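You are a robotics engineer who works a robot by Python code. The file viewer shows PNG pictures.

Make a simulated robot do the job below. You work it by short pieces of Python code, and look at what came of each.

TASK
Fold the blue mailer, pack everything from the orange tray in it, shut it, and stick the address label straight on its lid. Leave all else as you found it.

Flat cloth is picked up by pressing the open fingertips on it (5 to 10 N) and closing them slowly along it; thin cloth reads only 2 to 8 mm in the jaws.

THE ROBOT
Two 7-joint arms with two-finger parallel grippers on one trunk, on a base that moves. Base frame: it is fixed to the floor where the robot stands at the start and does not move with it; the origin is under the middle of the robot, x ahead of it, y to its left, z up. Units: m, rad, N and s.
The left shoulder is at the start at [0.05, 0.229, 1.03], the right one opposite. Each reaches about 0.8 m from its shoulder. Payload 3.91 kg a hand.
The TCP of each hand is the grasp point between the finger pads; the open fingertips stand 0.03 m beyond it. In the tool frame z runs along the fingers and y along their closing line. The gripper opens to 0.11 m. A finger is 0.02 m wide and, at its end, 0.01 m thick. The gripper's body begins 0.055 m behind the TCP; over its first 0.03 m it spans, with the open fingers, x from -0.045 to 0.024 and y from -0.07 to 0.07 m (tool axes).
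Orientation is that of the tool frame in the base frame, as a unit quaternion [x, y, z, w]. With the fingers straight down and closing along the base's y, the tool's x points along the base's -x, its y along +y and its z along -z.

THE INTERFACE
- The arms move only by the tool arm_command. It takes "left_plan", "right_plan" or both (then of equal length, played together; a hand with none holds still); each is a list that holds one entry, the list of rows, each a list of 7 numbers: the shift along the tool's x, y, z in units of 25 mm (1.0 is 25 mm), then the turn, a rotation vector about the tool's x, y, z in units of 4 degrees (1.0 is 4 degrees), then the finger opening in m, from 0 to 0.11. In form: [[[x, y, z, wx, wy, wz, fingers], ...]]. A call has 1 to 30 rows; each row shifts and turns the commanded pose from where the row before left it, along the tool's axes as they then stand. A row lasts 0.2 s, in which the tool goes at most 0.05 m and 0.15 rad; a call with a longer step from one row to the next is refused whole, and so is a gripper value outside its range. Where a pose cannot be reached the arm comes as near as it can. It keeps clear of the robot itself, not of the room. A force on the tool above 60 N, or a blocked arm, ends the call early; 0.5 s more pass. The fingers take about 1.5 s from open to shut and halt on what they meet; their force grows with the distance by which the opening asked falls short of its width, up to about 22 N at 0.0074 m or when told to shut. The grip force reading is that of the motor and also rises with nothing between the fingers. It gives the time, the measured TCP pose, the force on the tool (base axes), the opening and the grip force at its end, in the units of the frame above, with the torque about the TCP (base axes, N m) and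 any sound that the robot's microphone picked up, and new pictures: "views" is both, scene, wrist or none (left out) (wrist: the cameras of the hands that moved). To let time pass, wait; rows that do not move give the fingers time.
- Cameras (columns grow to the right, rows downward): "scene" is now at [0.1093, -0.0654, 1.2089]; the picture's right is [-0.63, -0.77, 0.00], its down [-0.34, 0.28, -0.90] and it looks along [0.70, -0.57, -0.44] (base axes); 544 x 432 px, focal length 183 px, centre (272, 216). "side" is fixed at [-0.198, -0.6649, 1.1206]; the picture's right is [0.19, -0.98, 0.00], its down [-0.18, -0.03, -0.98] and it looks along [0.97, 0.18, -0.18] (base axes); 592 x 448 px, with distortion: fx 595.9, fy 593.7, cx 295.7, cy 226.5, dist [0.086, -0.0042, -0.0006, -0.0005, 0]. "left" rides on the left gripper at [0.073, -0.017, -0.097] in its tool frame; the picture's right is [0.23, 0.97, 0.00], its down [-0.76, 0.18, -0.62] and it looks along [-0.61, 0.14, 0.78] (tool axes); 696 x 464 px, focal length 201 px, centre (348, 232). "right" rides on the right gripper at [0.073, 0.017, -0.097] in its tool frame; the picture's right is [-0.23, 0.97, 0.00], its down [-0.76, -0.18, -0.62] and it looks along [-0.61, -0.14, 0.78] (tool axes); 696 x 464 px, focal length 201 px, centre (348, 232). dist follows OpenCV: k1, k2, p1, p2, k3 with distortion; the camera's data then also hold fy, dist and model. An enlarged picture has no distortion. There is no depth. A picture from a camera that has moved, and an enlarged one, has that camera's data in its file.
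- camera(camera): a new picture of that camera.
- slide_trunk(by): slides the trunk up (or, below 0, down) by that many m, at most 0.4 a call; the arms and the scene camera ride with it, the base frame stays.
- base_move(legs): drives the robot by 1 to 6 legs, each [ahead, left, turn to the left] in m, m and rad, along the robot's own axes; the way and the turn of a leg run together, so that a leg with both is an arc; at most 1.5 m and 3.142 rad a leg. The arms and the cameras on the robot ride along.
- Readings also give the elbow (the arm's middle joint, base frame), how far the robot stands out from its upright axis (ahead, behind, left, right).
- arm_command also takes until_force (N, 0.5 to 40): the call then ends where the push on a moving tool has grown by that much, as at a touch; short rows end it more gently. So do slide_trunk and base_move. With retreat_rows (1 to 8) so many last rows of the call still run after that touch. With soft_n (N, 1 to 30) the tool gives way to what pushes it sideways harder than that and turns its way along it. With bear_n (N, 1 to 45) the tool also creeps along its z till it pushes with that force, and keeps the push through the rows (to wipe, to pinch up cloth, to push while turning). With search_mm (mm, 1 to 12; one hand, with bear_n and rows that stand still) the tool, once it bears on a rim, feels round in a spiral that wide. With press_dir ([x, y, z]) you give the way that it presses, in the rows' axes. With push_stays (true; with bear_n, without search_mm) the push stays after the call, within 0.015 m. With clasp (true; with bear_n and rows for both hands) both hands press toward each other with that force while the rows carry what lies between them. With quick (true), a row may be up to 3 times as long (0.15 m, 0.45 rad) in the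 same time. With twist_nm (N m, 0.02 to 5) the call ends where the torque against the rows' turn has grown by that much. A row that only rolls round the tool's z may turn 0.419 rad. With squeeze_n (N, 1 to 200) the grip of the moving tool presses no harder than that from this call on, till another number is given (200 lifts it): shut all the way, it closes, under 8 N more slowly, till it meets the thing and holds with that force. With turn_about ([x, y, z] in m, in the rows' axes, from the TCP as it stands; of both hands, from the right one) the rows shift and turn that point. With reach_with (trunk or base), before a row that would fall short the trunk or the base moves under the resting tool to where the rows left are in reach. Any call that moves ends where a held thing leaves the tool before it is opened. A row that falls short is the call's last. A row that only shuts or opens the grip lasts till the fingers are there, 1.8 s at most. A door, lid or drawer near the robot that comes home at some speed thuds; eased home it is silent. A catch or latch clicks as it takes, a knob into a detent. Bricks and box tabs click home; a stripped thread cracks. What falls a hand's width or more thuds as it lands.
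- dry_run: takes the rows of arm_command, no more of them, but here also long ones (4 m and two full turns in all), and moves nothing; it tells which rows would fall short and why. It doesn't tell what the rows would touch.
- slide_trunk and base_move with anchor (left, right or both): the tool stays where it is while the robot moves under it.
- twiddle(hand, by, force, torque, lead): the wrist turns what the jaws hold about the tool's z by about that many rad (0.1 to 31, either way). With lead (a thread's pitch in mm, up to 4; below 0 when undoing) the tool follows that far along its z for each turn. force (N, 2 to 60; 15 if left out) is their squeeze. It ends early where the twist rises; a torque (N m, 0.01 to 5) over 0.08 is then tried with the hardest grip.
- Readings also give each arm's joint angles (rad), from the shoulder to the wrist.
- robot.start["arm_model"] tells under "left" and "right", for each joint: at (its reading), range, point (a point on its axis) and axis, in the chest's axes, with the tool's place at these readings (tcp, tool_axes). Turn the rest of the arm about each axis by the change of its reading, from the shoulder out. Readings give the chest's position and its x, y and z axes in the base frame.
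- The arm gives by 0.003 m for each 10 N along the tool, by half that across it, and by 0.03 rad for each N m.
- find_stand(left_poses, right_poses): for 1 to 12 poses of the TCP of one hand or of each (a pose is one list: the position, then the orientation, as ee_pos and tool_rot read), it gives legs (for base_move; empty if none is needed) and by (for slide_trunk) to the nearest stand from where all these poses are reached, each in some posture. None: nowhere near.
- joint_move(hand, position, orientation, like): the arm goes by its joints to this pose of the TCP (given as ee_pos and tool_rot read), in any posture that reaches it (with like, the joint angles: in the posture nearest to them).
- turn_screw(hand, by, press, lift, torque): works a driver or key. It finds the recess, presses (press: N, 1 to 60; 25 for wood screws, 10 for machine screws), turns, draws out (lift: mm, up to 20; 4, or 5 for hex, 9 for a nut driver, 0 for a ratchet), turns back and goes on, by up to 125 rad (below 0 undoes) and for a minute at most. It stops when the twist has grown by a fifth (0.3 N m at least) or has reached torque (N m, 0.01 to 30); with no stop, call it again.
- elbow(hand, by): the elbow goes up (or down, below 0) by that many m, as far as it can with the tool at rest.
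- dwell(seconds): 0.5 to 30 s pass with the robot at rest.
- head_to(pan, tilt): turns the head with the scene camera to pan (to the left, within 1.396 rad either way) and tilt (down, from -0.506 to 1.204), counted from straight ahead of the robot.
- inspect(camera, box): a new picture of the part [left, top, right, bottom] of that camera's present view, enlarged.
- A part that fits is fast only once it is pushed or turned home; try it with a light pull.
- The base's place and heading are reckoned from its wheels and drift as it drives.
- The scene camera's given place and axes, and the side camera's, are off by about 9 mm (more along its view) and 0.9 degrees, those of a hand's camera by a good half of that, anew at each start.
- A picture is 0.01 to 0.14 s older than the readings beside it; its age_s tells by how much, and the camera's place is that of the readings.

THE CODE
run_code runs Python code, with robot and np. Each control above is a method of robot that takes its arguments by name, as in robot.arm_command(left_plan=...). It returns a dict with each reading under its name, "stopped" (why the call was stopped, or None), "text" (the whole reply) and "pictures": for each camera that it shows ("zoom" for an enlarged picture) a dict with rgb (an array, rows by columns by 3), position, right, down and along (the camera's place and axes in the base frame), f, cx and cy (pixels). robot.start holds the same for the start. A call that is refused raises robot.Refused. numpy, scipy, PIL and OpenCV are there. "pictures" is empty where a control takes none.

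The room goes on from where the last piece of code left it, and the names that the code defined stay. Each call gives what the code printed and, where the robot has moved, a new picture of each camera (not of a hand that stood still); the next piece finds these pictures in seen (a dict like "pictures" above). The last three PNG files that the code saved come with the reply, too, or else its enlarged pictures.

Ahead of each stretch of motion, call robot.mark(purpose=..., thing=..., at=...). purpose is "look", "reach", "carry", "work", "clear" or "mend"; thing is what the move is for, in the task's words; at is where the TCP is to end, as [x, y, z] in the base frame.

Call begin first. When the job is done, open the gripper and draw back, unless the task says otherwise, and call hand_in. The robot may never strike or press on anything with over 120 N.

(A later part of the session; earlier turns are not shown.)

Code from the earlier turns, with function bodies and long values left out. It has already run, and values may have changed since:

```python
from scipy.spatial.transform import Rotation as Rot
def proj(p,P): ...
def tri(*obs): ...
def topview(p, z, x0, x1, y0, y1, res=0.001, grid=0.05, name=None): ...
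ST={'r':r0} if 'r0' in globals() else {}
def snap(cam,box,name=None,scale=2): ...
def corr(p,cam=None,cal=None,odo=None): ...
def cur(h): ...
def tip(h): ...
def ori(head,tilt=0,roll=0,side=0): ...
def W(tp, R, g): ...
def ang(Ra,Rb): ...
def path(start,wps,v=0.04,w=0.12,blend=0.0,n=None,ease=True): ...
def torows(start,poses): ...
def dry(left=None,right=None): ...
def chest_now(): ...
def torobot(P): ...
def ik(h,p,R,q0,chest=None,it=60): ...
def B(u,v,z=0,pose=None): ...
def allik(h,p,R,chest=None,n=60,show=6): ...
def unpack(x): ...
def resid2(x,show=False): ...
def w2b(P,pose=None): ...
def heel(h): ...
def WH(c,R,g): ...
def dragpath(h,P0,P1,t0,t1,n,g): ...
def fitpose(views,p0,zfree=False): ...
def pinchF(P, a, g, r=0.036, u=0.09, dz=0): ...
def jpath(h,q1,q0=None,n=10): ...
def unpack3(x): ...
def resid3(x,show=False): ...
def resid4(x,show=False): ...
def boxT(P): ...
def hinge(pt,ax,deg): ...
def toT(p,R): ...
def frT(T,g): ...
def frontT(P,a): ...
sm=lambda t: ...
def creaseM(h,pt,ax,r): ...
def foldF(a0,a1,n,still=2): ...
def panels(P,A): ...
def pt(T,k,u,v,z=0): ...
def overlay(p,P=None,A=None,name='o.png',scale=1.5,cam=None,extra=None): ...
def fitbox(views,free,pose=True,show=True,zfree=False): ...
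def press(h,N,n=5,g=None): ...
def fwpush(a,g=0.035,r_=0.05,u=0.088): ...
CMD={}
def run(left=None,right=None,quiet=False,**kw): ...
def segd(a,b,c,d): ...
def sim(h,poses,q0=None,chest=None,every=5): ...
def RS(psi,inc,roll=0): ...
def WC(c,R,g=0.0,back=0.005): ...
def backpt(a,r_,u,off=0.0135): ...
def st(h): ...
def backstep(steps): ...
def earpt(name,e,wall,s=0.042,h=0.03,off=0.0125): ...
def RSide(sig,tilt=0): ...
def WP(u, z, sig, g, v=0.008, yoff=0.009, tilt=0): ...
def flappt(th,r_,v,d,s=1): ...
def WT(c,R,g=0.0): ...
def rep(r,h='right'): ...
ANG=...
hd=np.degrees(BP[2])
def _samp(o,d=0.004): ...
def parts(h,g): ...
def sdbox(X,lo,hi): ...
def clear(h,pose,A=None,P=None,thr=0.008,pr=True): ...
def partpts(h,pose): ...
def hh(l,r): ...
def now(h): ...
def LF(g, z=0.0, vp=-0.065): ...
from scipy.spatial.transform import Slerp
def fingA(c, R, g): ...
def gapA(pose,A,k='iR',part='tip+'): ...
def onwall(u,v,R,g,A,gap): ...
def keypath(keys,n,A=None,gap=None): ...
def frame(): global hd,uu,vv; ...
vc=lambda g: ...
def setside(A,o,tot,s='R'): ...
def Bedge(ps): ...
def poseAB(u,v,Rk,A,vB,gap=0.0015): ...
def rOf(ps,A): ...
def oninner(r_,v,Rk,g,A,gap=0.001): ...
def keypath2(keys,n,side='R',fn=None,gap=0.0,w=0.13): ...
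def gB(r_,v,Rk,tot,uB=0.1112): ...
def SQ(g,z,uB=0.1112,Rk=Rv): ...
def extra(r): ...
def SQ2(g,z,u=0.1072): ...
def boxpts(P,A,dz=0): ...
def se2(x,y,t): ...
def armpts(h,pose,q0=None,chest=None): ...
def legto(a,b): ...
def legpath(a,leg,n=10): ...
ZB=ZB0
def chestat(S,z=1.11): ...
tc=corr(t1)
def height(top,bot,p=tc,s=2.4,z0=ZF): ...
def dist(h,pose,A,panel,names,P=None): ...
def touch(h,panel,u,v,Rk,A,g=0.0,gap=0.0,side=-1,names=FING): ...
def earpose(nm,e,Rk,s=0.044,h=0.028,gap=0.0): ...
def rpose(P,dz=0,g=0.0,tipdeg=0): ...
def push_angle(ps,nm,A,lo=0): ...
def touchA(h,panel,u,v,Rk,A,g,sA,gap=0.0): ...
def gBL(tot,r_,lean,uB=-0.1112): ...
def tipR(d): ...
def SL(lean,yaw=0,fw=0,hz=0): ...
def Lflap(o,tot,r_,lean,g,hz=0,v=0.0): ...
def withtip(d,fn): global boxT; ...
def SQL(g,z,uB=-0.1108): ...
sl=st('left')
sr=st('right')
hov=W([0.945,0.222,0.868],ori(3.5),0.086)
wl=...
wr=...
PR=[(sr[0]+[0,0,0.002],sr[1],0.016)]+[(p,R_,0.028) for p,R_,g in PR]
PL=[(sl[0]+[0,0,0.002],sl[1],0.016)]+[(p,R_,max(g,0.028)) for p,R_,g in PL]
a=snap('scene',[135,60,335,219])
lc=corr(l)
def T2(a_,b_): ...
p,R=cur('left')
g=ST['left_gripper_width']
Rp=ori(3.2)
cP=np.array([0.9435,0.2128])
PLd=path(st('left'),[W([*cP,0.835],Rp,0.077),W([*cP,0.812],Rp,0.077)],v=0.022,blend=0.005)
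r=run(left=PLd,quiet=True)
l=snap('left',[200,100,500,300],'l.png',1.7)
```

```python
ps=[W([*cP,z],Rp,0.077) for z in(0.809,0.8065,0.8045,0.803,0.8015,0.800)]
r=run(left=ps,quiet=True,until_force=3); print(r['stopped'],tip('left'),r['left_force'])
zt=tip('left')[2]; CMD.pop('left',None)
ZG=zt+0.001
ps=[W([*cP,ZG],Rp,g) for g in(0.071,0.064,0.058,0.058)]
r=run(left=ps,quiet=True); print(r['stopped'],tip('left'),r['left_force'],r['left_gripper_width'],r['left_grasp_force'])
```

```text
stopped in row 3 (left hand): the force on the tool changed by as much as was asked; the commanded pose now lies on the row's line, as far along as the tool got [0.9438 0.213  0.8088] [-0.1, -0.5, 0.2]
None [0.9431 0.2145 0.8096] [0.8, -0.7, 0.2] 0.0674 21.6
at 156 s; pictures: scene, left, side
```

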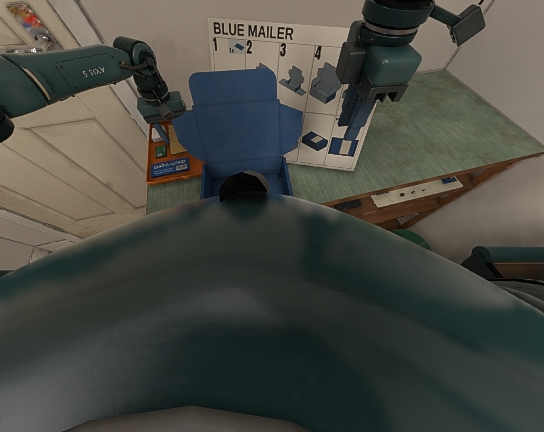

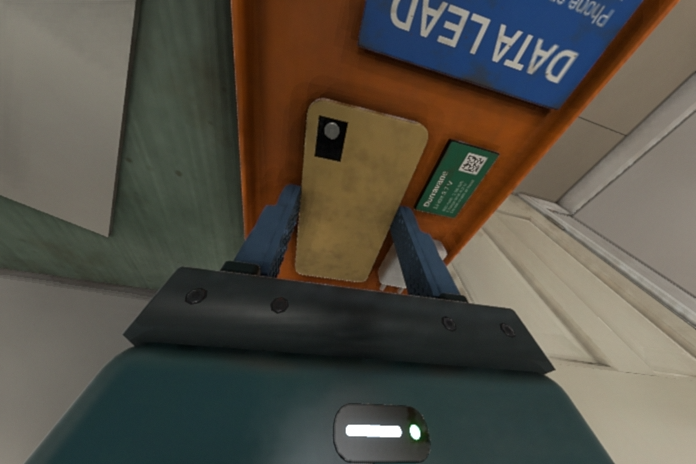

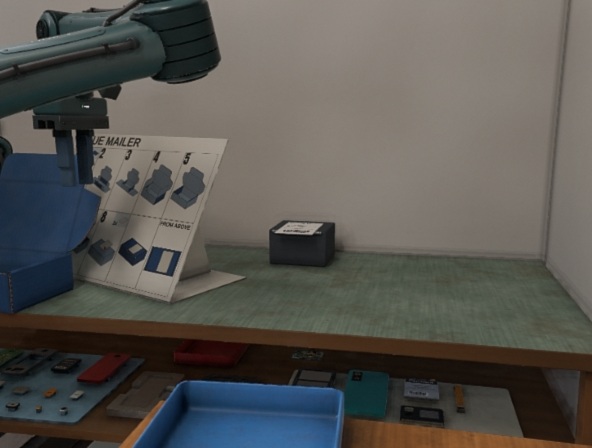

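```python
l3=snap('left',[200,100,500,300],'l.png',1.7)
l2c=corr(l)
for a_,b_ in[((552,242),(468,53)),((620,262),(581,79)),((605,363),(550,234)),((541,347),(449,213)),((1002,348),(1176,211)),((908,528),(1003,457)),((808,499),(855,424))]:
    print(tri((lc,a_[0]/1.9,a_[1]/1.9),(l2c,b_[0]/1.7,b_[1]/1.7)))
s=snap('scene',[140,115,200,163],'s.png',2.2)
```

```text
(array([0.8933, 0.1815, 0.7997]), [0.0002, 0.0002])
(array([0.8922, 0.1983, 0.8008]), [0.0006, 0.0006])
(array([0.9143, 0.1997, 0.8046]), [0.0002, 0.0002])
(array([0.9149, 0.1833, 0.806 ]), [0.0001, 0.0001])
(array([0.8827, 0.2942, 0.8084]), [0.0002, 0.0002])
(array([0.9323, 0.2971, 0.8066]), [0.0006, 0.0006])
(array([0.9317, 0.2635, 0.8091]), [0.0002, 0.0002])
at 156 s; pictures: l.png, s.png
```

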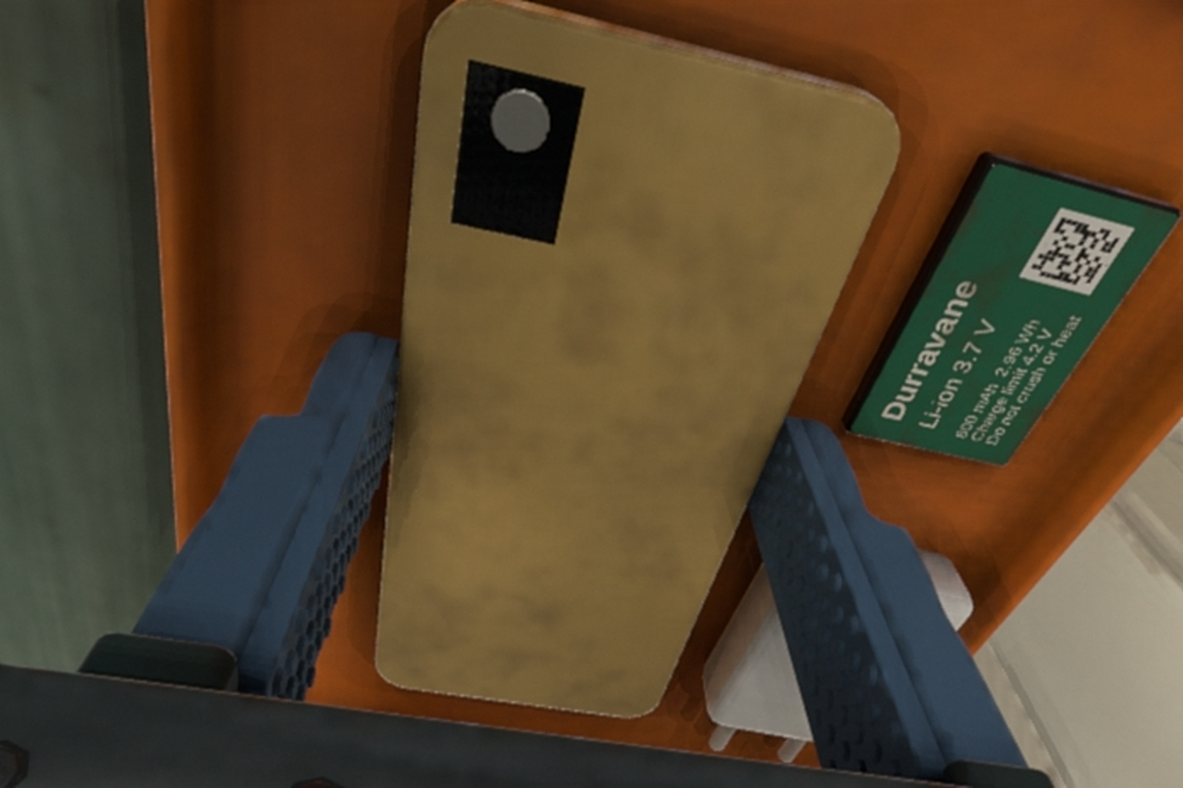

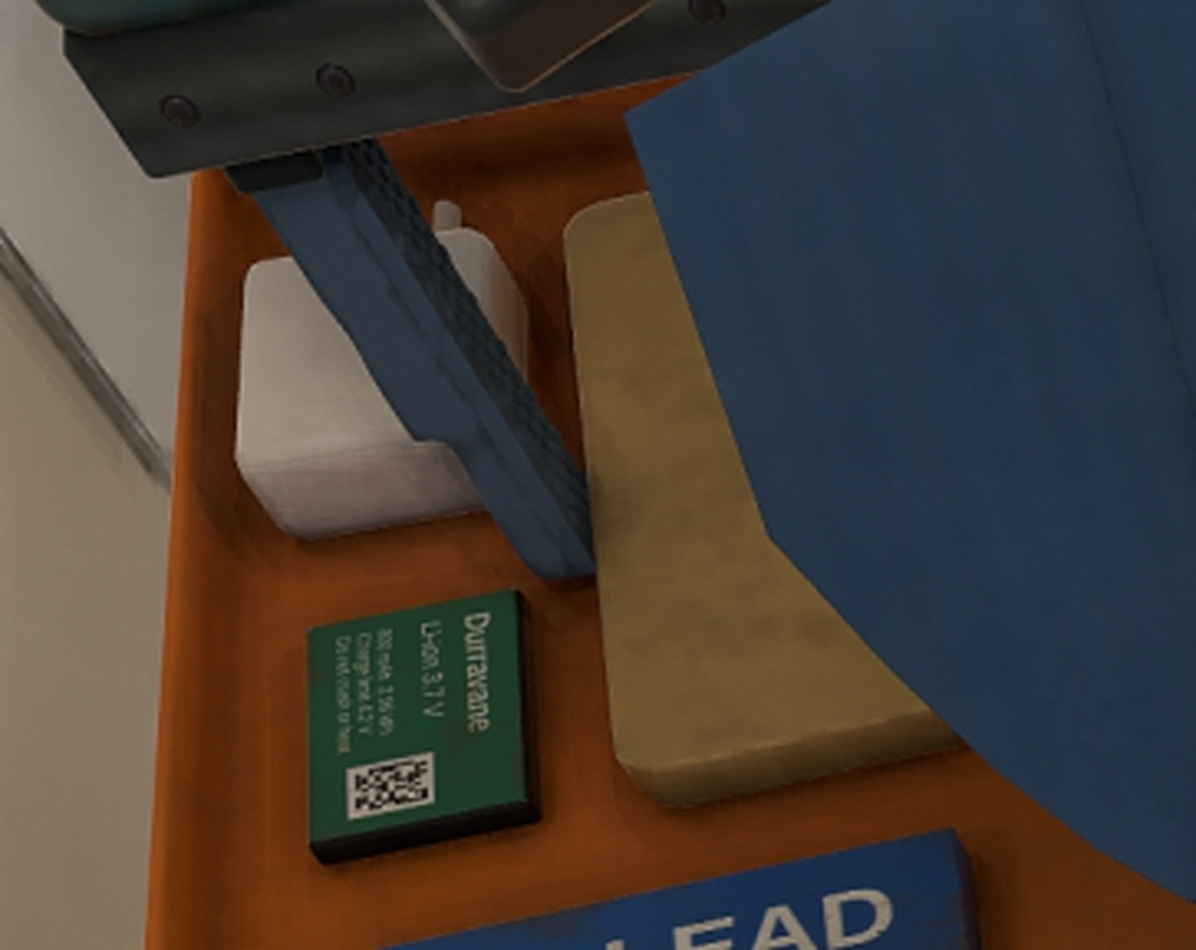

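```python
cP=tip('left')[:2].copy(); CMD.pop('left',None); z0=tip('left')[2]
robot.mark(purpose='mend',thing='phone: deeper grip',at=[*map(float,cP),0.834])
ps=[W([*cP,z0],Rp,0.0715)]*2+[W([*cP,z],Rp,0.0715) for z in(0.8075,0.8055,0.804,0.8025,0.801,0.7995)]
r=run(left=ps,quiet=True,until_force=3); print(r['stopped'],tip('left'),r['left_force'],r['left_gripper_width'])
l3=snap('left',[200,100,500,300],'l.png',1.7); s=snap('scene',[140,115,200,163],'s.png',2.2)
```

```text
stopped in row 8 (left hand): the force on the tool changed by as much as was asked; the commanded pose now lies on the row's line, as far along as the tool got [0.9432 0.2142 0.8041] [0.0, 0.3, 0.0] 0.0716
at 158 s; pictures: scene, left, side, l.png, s.png
```

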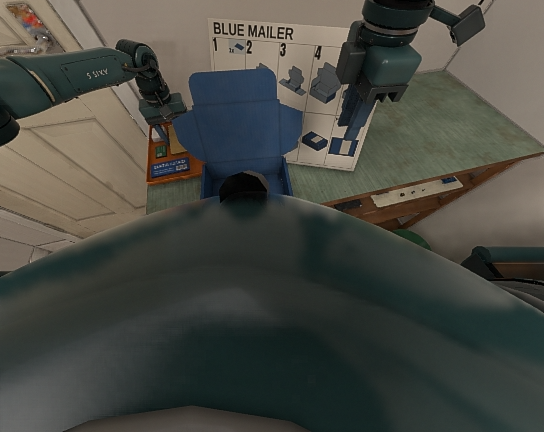

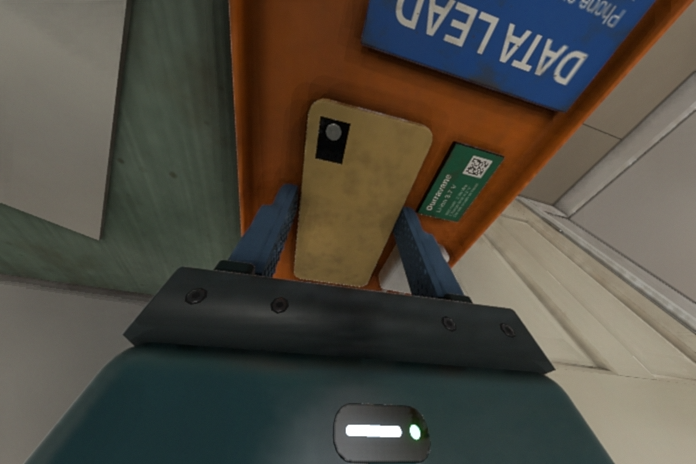

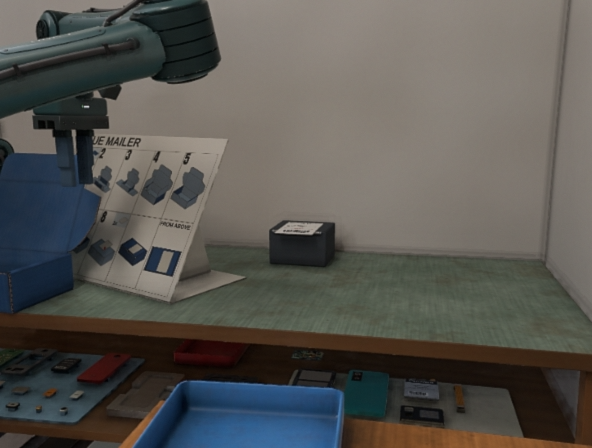

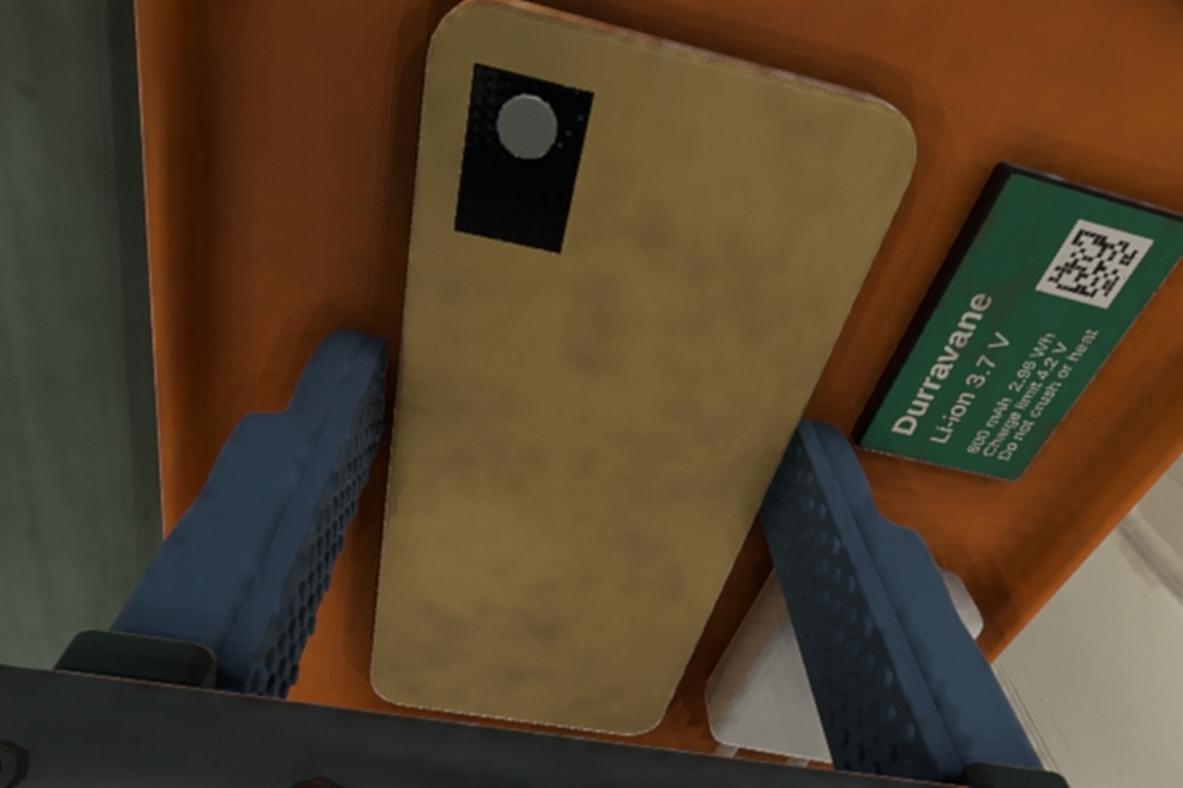

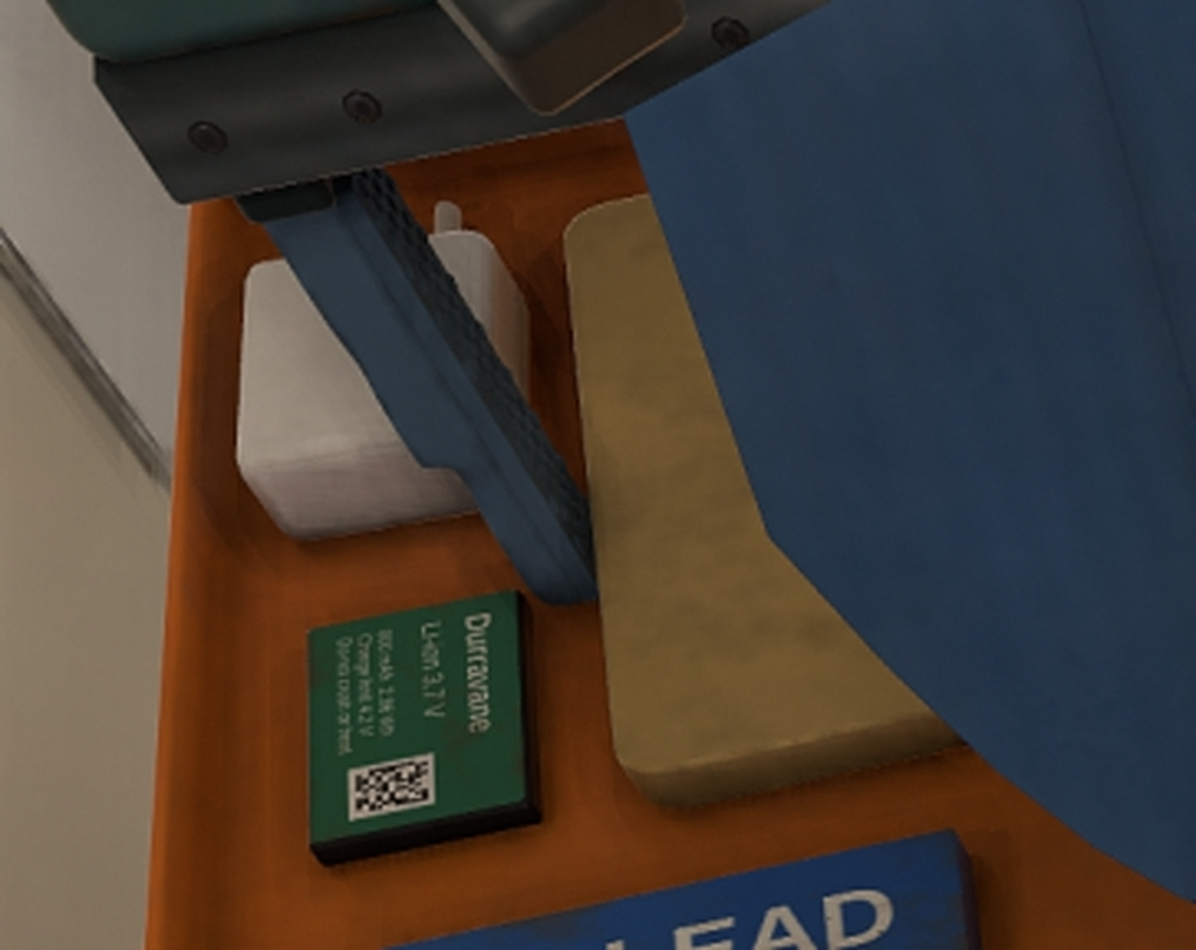

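```python
V=[(a,2.2,[(('L',-.0985,.261,0),(342,273)),(('L',.0985,.261,0),(866,235)),(('dL',-.1513,.235,0),(221,362)),(('dR',.1513,.235,0),(1002,311)),(('L',.0985,.134,0),(872,571)),(('L',-.0985,.134,0),(431,610))])]
P2,A2=fitbox(V,['L'])
print(w2b([*P2[:2],ZB]))
rr=snap('right',[0,0,696,464]); 
HELD={}
_parts=parts
def parts(h,g):
    P=_parts(h,g)
    if h in HELD: P['item']=HELD[h]
    return P
BP=P2; ANG.update(A2); frame()
def plan_carry(start,Rend,u,v,z,g,via=None,lift=0.882):
    t0=start[0]+0.03*start[1][:,2]; Rm=Slerp([0,1],Rot.from_matrix([start[1],Rend]))
    wl=[W(t0+[0,0,0.03],start[1],g),W([min(t0[0]-0.03,0.85),0.285,lift],Rm(0.35).as_matrix(),g),W([0.725,0.265,lift+0.008],Rm(0.8).as_matrix(),g),W(B(u-0.02,v,lift+0.012-ZB),Rend,g),W(B(u,v,0.06),Rend,g),W(B(u,v,z+0.006),Rend,g)]
    return path(start,wl,v=0.038,w=0.13,blend=0.015)
HELD['left']=((-.080,-.034,.021),(.061,.034,.031))
Rb=ori(hd+90); sl=(*cur('left'),0.058)
PC=plan_carry(sl,Rb,0.0275,0.003,0.001,0.058)
for i,p in enumerate(PC): print(i,w2b(p[0]+0.03*p[1][:,2]).round(3),clear('left',(p[0],p[1],0.068),pr=False,thr=0.02),hh(p,now('right'))[0])
q=sim('left',PC,every=6)
```

```text
pose [ 0.6789  0.0438 -0.1435] -8.2 dz 0.0 {'L': np.float64(-23.2)} res mm [-0.6  0.2 -0.   1.   0.3 -0.   0.1 -0.9  0.8  0.1 -0.6 -0.5]
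[-0.0041  0.0003  0.    ]
0 [-0.207  0.237  0.021] {} 0.358
1 [-0.217  0.218  0.041] {'cam/dL': 18.4} 0.35
2 [-0.232  0.191  0.054] {} 0.346
3 [-0.247  0.163  0.067] {} 0.344
4 [-0.261  0.136  0.079] {} 0.344
5 [-0.256  0.111  0.082] {} 0.33
6 [-0.248  0.086  0.083] {} 0.316
7 [-0.24   0.061  0.085] {} 0.304
8 [-0.232  0.035  0.087] {} 0.293
9 [-0.218  0.015  0.088] {} 0.279
10 [-0.182  0.012  0.089] {} 0.244
11 [-0.145  0.01   0.089] {} 0.208
12 [-0.108  0.008  0.09 ] {} 0.172
13 [-0.07   0.007  0.091] {} 0.137
14 [-0.033  0.005  0.091] {} 0.103
15 [0.003 0.003 0.09 ] {} 0.072
16 [0.024 0.003 0.062] {'item/eFR': 19.5, 'item/eBR': 19.2, 'item/sR': 15.1, 'item/iR': 15.1} 0.074
17 [0.027 0.003 0.026] {'mid-/B': 16.5, 'mid-/L': 16.9, 'item/eFR': 16.0, 'item/eBR': 16.0, 'item/oR': 19.0, 'item/iR': 12.0} 0.074
18 [0.028 0.003 0.007] {'tip+/base': 7.0, 'tip-/base': 7.0, 'item/base': 6.0, 'tip-/B': 19.1, 'mid-/B': 15.2, 'blk-/B': 19.1, 'mid-/L': 16.9, 'blk-/L': 17.6, 'item/eFR': 16.0, 'item/eBR': 16.0, 'item/oR': 19.0, 'item/iR': 12.0} 0.081
0 e0.000 [ 1.55  0.65 -1.75  1.1  -1.49  1.39 -2.38] el [0.71 0.39 1.1 ] wr [0.94 0.21 1.04]
6 e0.000 [ 1.72  1.14 -1.75  1.9  -1.52  1.51 -1.35] el [0.62 0.52 1.12] wr [0.8  0.28 1.11]
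12 e0.000 [ 1.73  0.85 -1.72  2.15 -1.5   1.49 -0.29] el [0.68 0.45 1.14] wr [0.7  0.15 1.11]
18 e0.000 [ 1.57  0.37 -1.81  1.88 -1.65  1.34  0.08] el [0.72 0.31 1.1 ] wr [0.68 0.02 1.03]
{'cardL': (np.float64(0.061), 'body', 0)}
at 158 s; pictures: 301_zoom.png
```

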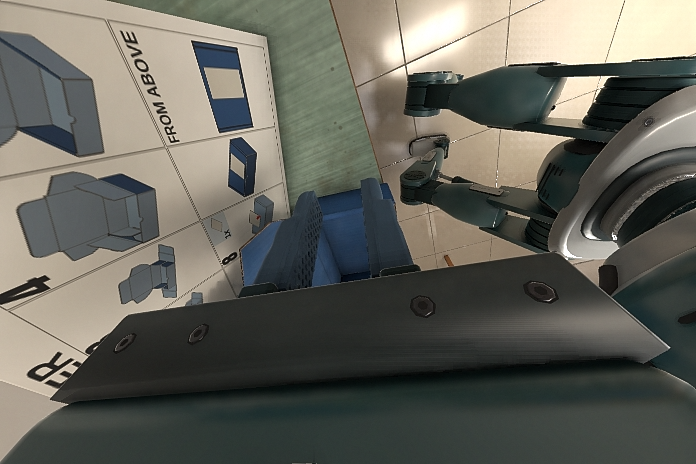

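```python
CMD.pop('left',None); p,R=cur('left')
robot.mark(purpose='reach',thing='phone',at=list(map(float,p)))
r=run(left=[(p,R,0.064),(p,R,0.058),(p,R,0.058)],quiet=True); print(r['left_gripper_width'],r['left_grasp_force'])
PC=plan_carry(st('left'),Rb,0.0275,0.003,0.001,0.058)
robot.mark(purpose='carry',thing='phone into the mailer',at=list(map(float,PC[-1][0])))
r=run(left=PC,quiet=True); rep(r,'left')
l=snap('left',[0,0,696,464]); overlay(l,name='l.png',scale=1.7)
```

```text
0.0676 21.4
None F uvz [-0.2 -0.9 -2. ] tip [0.0269 0.0017 0.0054] w 0.0676 21.2 el [0.7217, 0.3025, 1.0952] q [1.566, 0.361, -1.815, 1.878, -1.648, 1.342, 0.068] {}
at 163 s; pictures: scene, left, side, l.png
```

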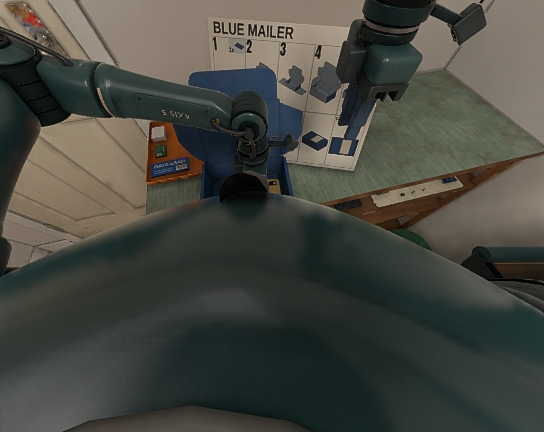

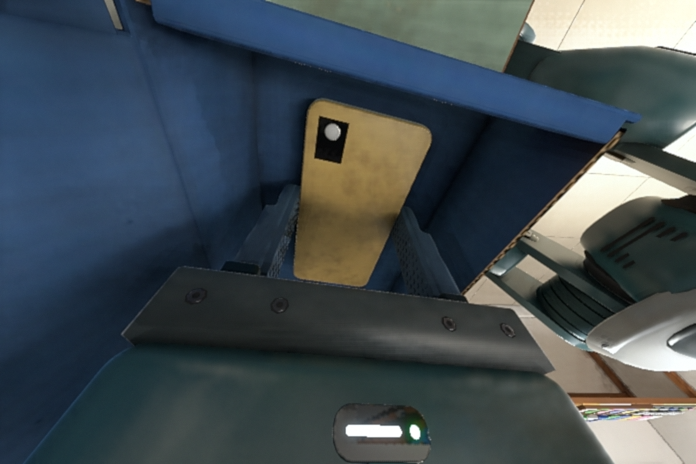

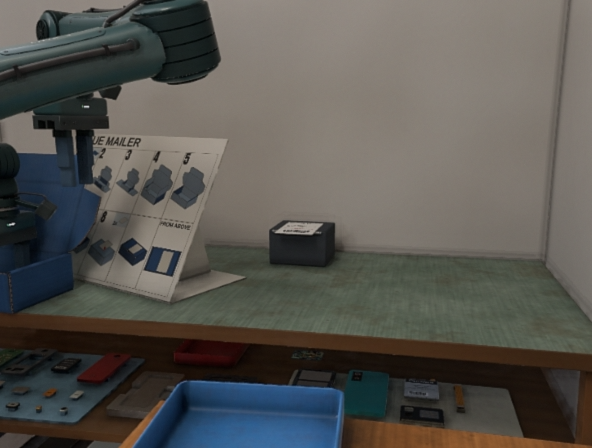

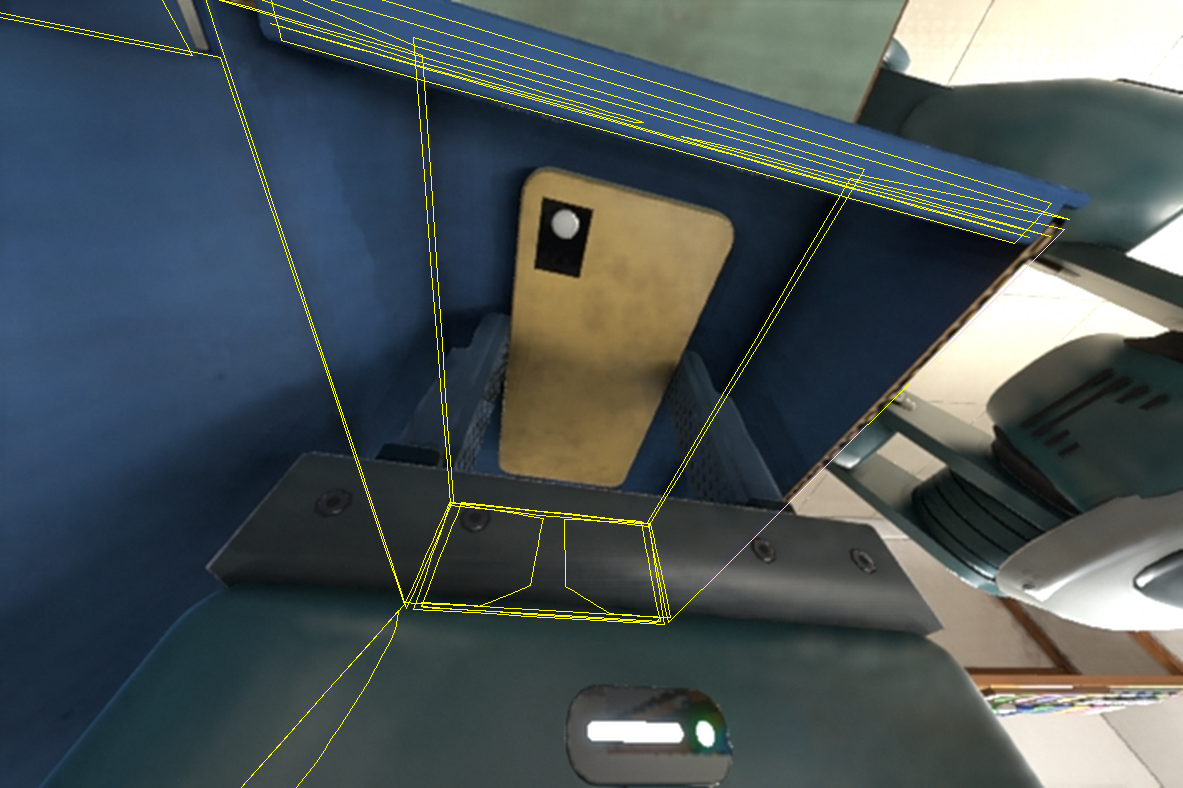

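```python
def setdown(u,v,Rk,g,z0,z1,N=3):
    ps=[W(B(u,v,z),Rk,g) for z in np.arange(z0,z1-1e-6,-0.002)]
    r=run(left=ps,quiet=True,until_force=N); print(bool(r['stopped']),w2b(tip('left')),r['left_force']); CMD.pop('left',None); return r
r=setdown(0.0275,0.003,Rb,0.058,0.005,-0.005)
HELD.pop('left')
def plan_back(gopen,end,Rk,g,lift=0.885):
    p,R=cur('left'); t0=w2b(tip('left')); Rm=Slerp([0,1],Rot.from_matrix([R,Rk]))
    s=(p,R,gopen)
    wl=[W(B(t0[0],t0[1],0.06),R,gopen),W(B(t0[0]-0.04,t0[1],lift-ZB+0.004),R,(gopen+g)/2),W([0.735,0.27,lift],Rm(0.35).as_matrix(),g),W([min(end[0]-0.005,0.87),max(end[1],0.27),lift-0.012],Rm(0.85).as_matrix(),g),W(end,Rk,g)]
    return [s,s]+path(s,wl,v=0.04,w=0.13,blend=0.015)
Rl=ori(92); cL=np.array([0.834,0.259])
PB=plan_back(0.077,[*cL,0.822],Rl,0.06)
bad=[(i,clear('left',p,pr=False,thr=0.012)) for i,p in enumerate(PB)]; print(len(PB),[b for b in bad if b[1]])
q=sim('left',PB,every=8)
```

```text
True [0.0286 0.003  0.0014] [0.7, 0.8, -2.1]
15 [(0, {'tip+/base': 1.2, 'tip-/base': 1.5, 'mid-/B': 10.4, 'blk-/L': 11.2}), (1, {'tip+/base': 1.2, 'tip-/base': 1.5, 'mid-/B': 10.4, 'blk-/L': 11.2}), (2, {'mid-/B': 11.7})]
0 e0.000 [ 1.56  0.36 -1.82  1.88 -1.66  1.33  0.07] el [0.72 0.3  1.1 ] wr [0.68 0.02 1.02]
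8 e0.000 [ 1.75  1.02 -1.77  2.17 -1.52  1.48 -0.28] el [0.65 0.49 1.13] wr [0.72 0.2  1.11]
14 e0.000 [ 1.6   1.01 -1.81  1.71 -1.59  1.36 -0.57] el [0.65 0.49 1.1 ] wr [0.83 0.26 1.04]
{}
at 164 s; pictures: scene, left, side
```

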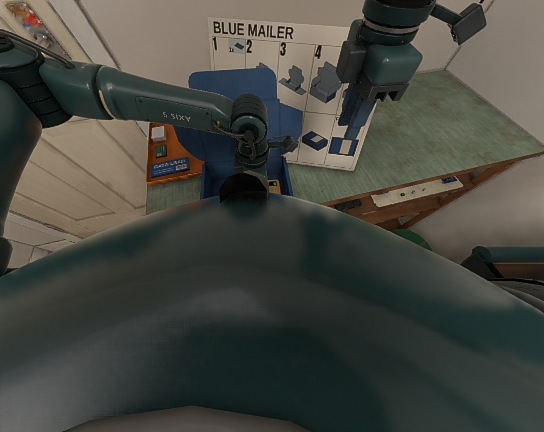

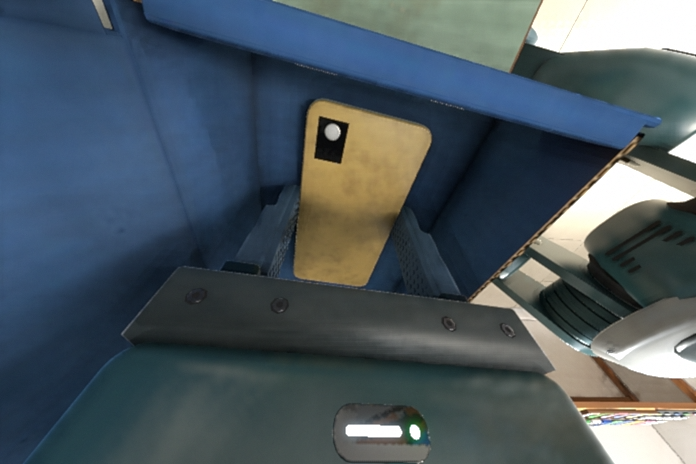

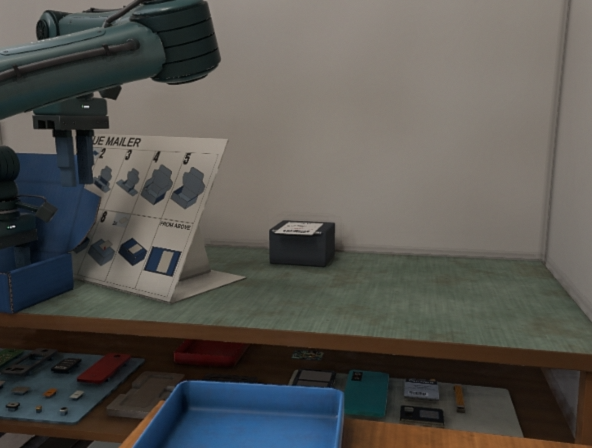

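```python
PB[0]=(PB[0][0]-[0,0,0.0008],PB[0][1],0.069); PB[1]=(PB[1][0]-[0,0,0.0008],PB[1][1],0.077)
robot.mark(purpose='reach',thing='data lead in the orange tray',at=list(map(float,PB[-1][0])))
r=run(left=PB,quiet=True); print(r['stopped'],tip('left'),r['left_force'],r.get('heard'))
l=snap('left',[150,20,550,287],'l.png',1.7); lc=corr(l)
topview(lc,0.81,0.77,0.97,0.13,0.34,res=0.00025,grid=0.01,name='tv.png'); s=snap('scene',[135,100,315,243],'s.png',2)
```

```text
None [0.8321 0.2615 0.8223] [-0.2, 0.2, 0.5] None
at 168 s; pictures: scene, left, side, l.png, tv.png, s.png
```

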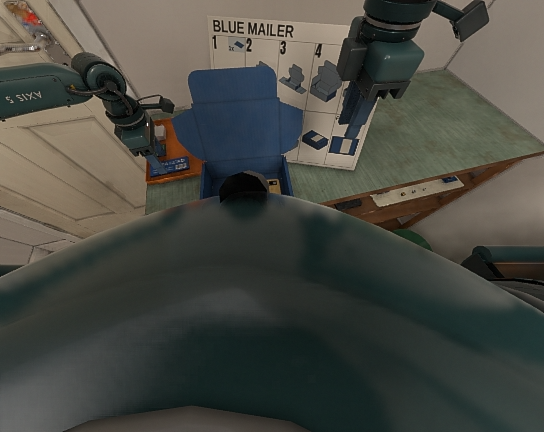

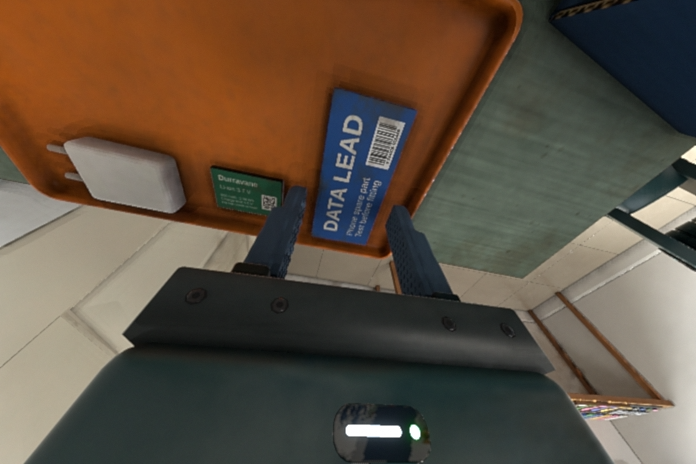

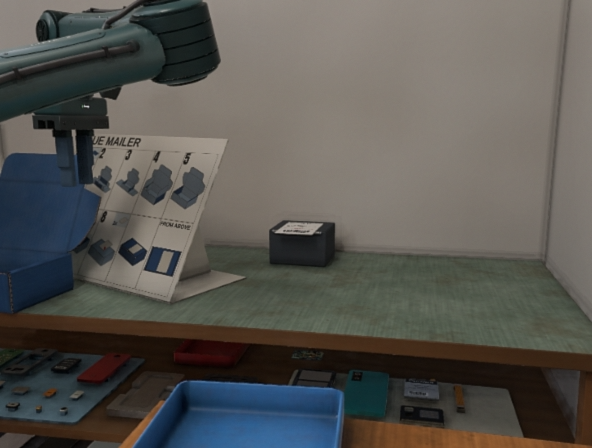

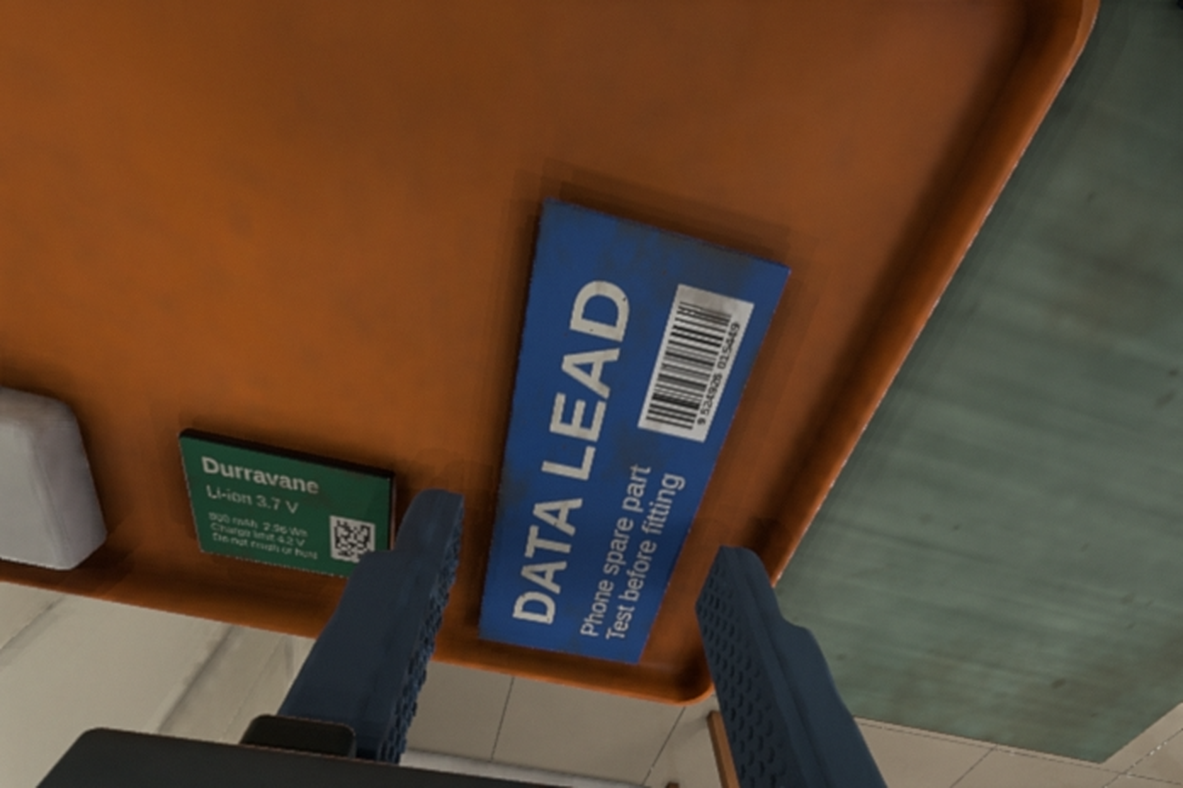

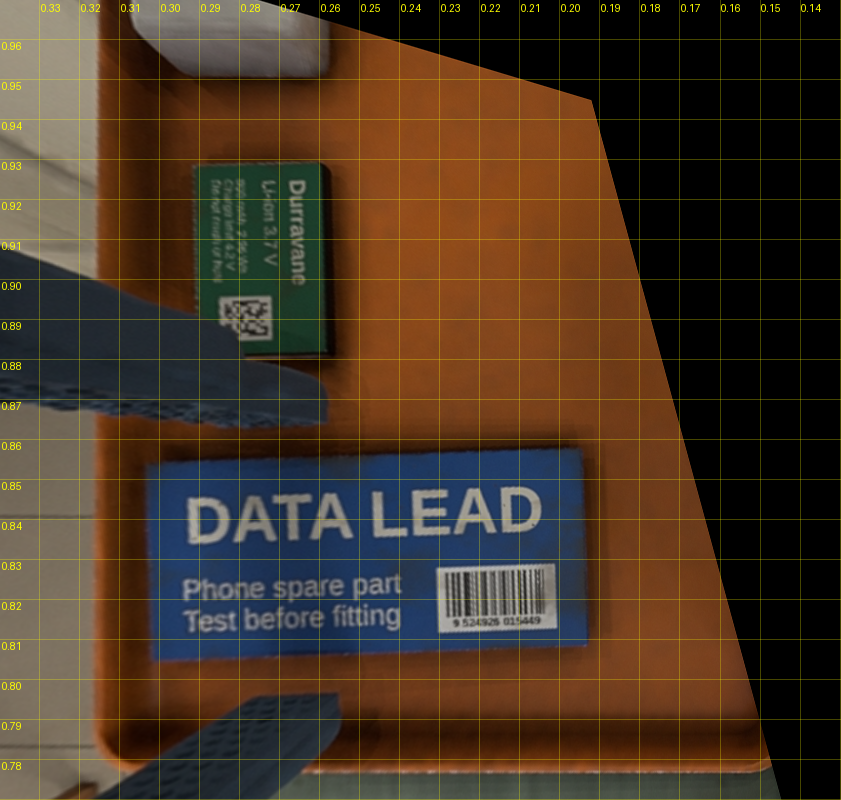

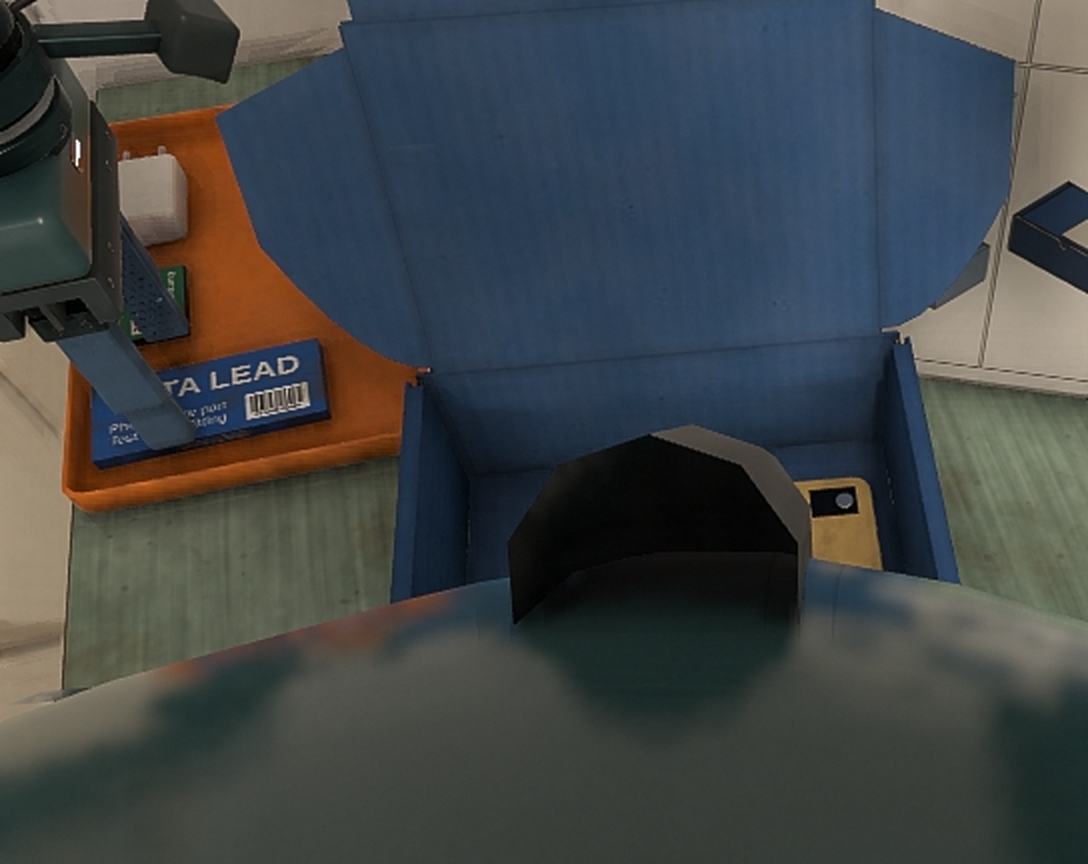

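```python
def rel(h,d,gs,n=None):
    p,R,g=st(h); n=len(gs); return [(p+np.array(d)*sm(min(1,(i+1)/(n if n<3 else n))),R,gs[i]) for i in range(n)]
def pick(target,gopen,gshut,n=3):
    p,R,_=st('left'); d=np.array(target)-tip('left')
    ps=[(p+d*sm((i+1)/n),R,gopen) for i in range(n)]
    r=run(left=ps,quiet=True); print('down',r['stopped'],tip('left'),r['left_force']); return r
def shut(gs):
    p,R,_=st('left'); r=run(left=[(p,R,g) for g in gs],quiet=True); print('grip',r['left_gripper_width'],r['left_grasp_force'],tip('left'),r['left_force']); return r
robot.mark(purpose='reach',thing='data lead',at=[0.8315,0.2605,0.834])
r=pick([0.8315,0.2605,0.8042],0.06,0.04)
if np.linalg.norm(r['left_force'])<6 and tip('left')[2]<0.8058:
    r=shut([0.05,0.041,0.041,0.041])
    HELD['left']=((-.043,-.025,.023),(.067,.025,.031))
    s=st('left'); t0=s[0]+0.03*s[1][:,2]; g=0.041
    wl=[W(t0+[0,0.004,0.035],s[1],g),W([0.81,0.28,0.878],ori(90),g),W([0.725,0.265,0.89],ori(86),g),W(B(0.0,0.003,0.092),Rb,g),W(B(0.021,0.003,0.06),Rb,g),W(B(0.021,0.003,0.016),Rb,g)]
    PC=path(s,wl,v=0.038,blend=0.015)
    bad=[(i,clear('left',(p[0],p[1],0.05),pr=False,thr=0.014)) for i,p in enumerate(PC)]; print(len(PC),[b for b in bad if b[1]])
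```

```text
down None [0.8324 0.2588 0.8047] [-0.1, 0.1, -0.6]
grip 0.0487 21.2 [0.8324 0.259  0.8047] [-0.2, 0.0, 0.4]
14 [(12, {'item/iR': 12.5}), (13, {'item/iR': 12.5})]
at 170 s; pictures: scene, left, side
```

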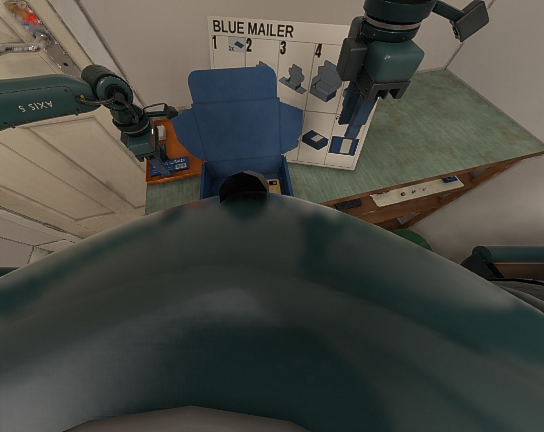

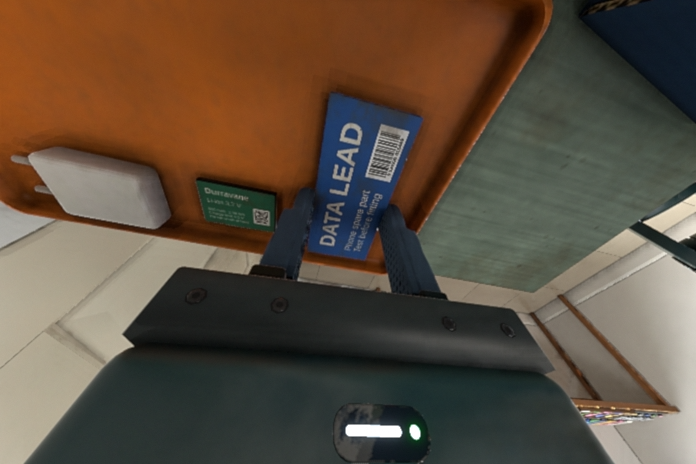

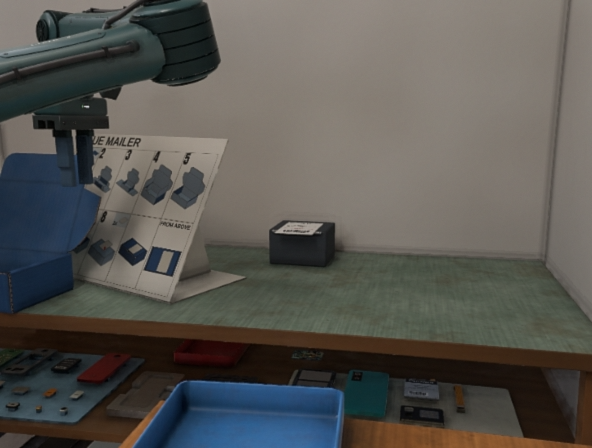

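```python
robot.mark(purpose='carry',thing='data lead into the mailer',at=list(map(float,PC[-1][0])))
r=run(left=PC,quiet=True); print(r['stopped'],w2b(tip('left')),r['left_gripper_width'])
if not r['stopped'] and r['left_gripper_width']>0.046:
    r=setdown(0.021,0.003,Rb,0.041,0.014,0.003,N=2.5)
l=snap('left',[0,0,696,464],'l.png',1.5)
HELD.pop('left')
Rt=ori(91); cB=np.array([0.9065,0.277])
PB=plan_back(0.060,[*cB,0.822],Rt,0.059)
bad=[(i,clear('left',p,pr=False,thr=0.012)) for i,p in enumerate(PB)]; print(len(PB),[b for b in bad if b[1]])
q=sim('left',PB,every=8)
```

```text
None [0.0221 0.0023 0.0166] 0.0487
True [0.0217 0.0028 0.0104] [-0.3, -0.3, 0.5]
16 [(0, {'tip+/base': 10.1, 'tip-/base': 10.5}), (1, {'tip+/base': 10.1, 'tip-/base': 10.5})]
0 e0.000 [ 1.55  0.39 -1.8   1.9  -1.67  1.35  0.06] el [0.72 0.31 1.1 ] wr [0.68 0.02 1.03]
8 e0.000 [ 1.73  1.07 -1.76  2.17 -1.54  1.48 -0.32] el [0.64 0.5  1.13] wr [0.72 0.21 1.11]
15 e0.000 [ 1.56  0.88 -1.77  1.35 -1.53  1.36 -0.83] el [0.67 0.46 1.1 ] wr [0.91 0.28 1.04]
{}
at 175 s; pictures: scene, left, side, l.png
```

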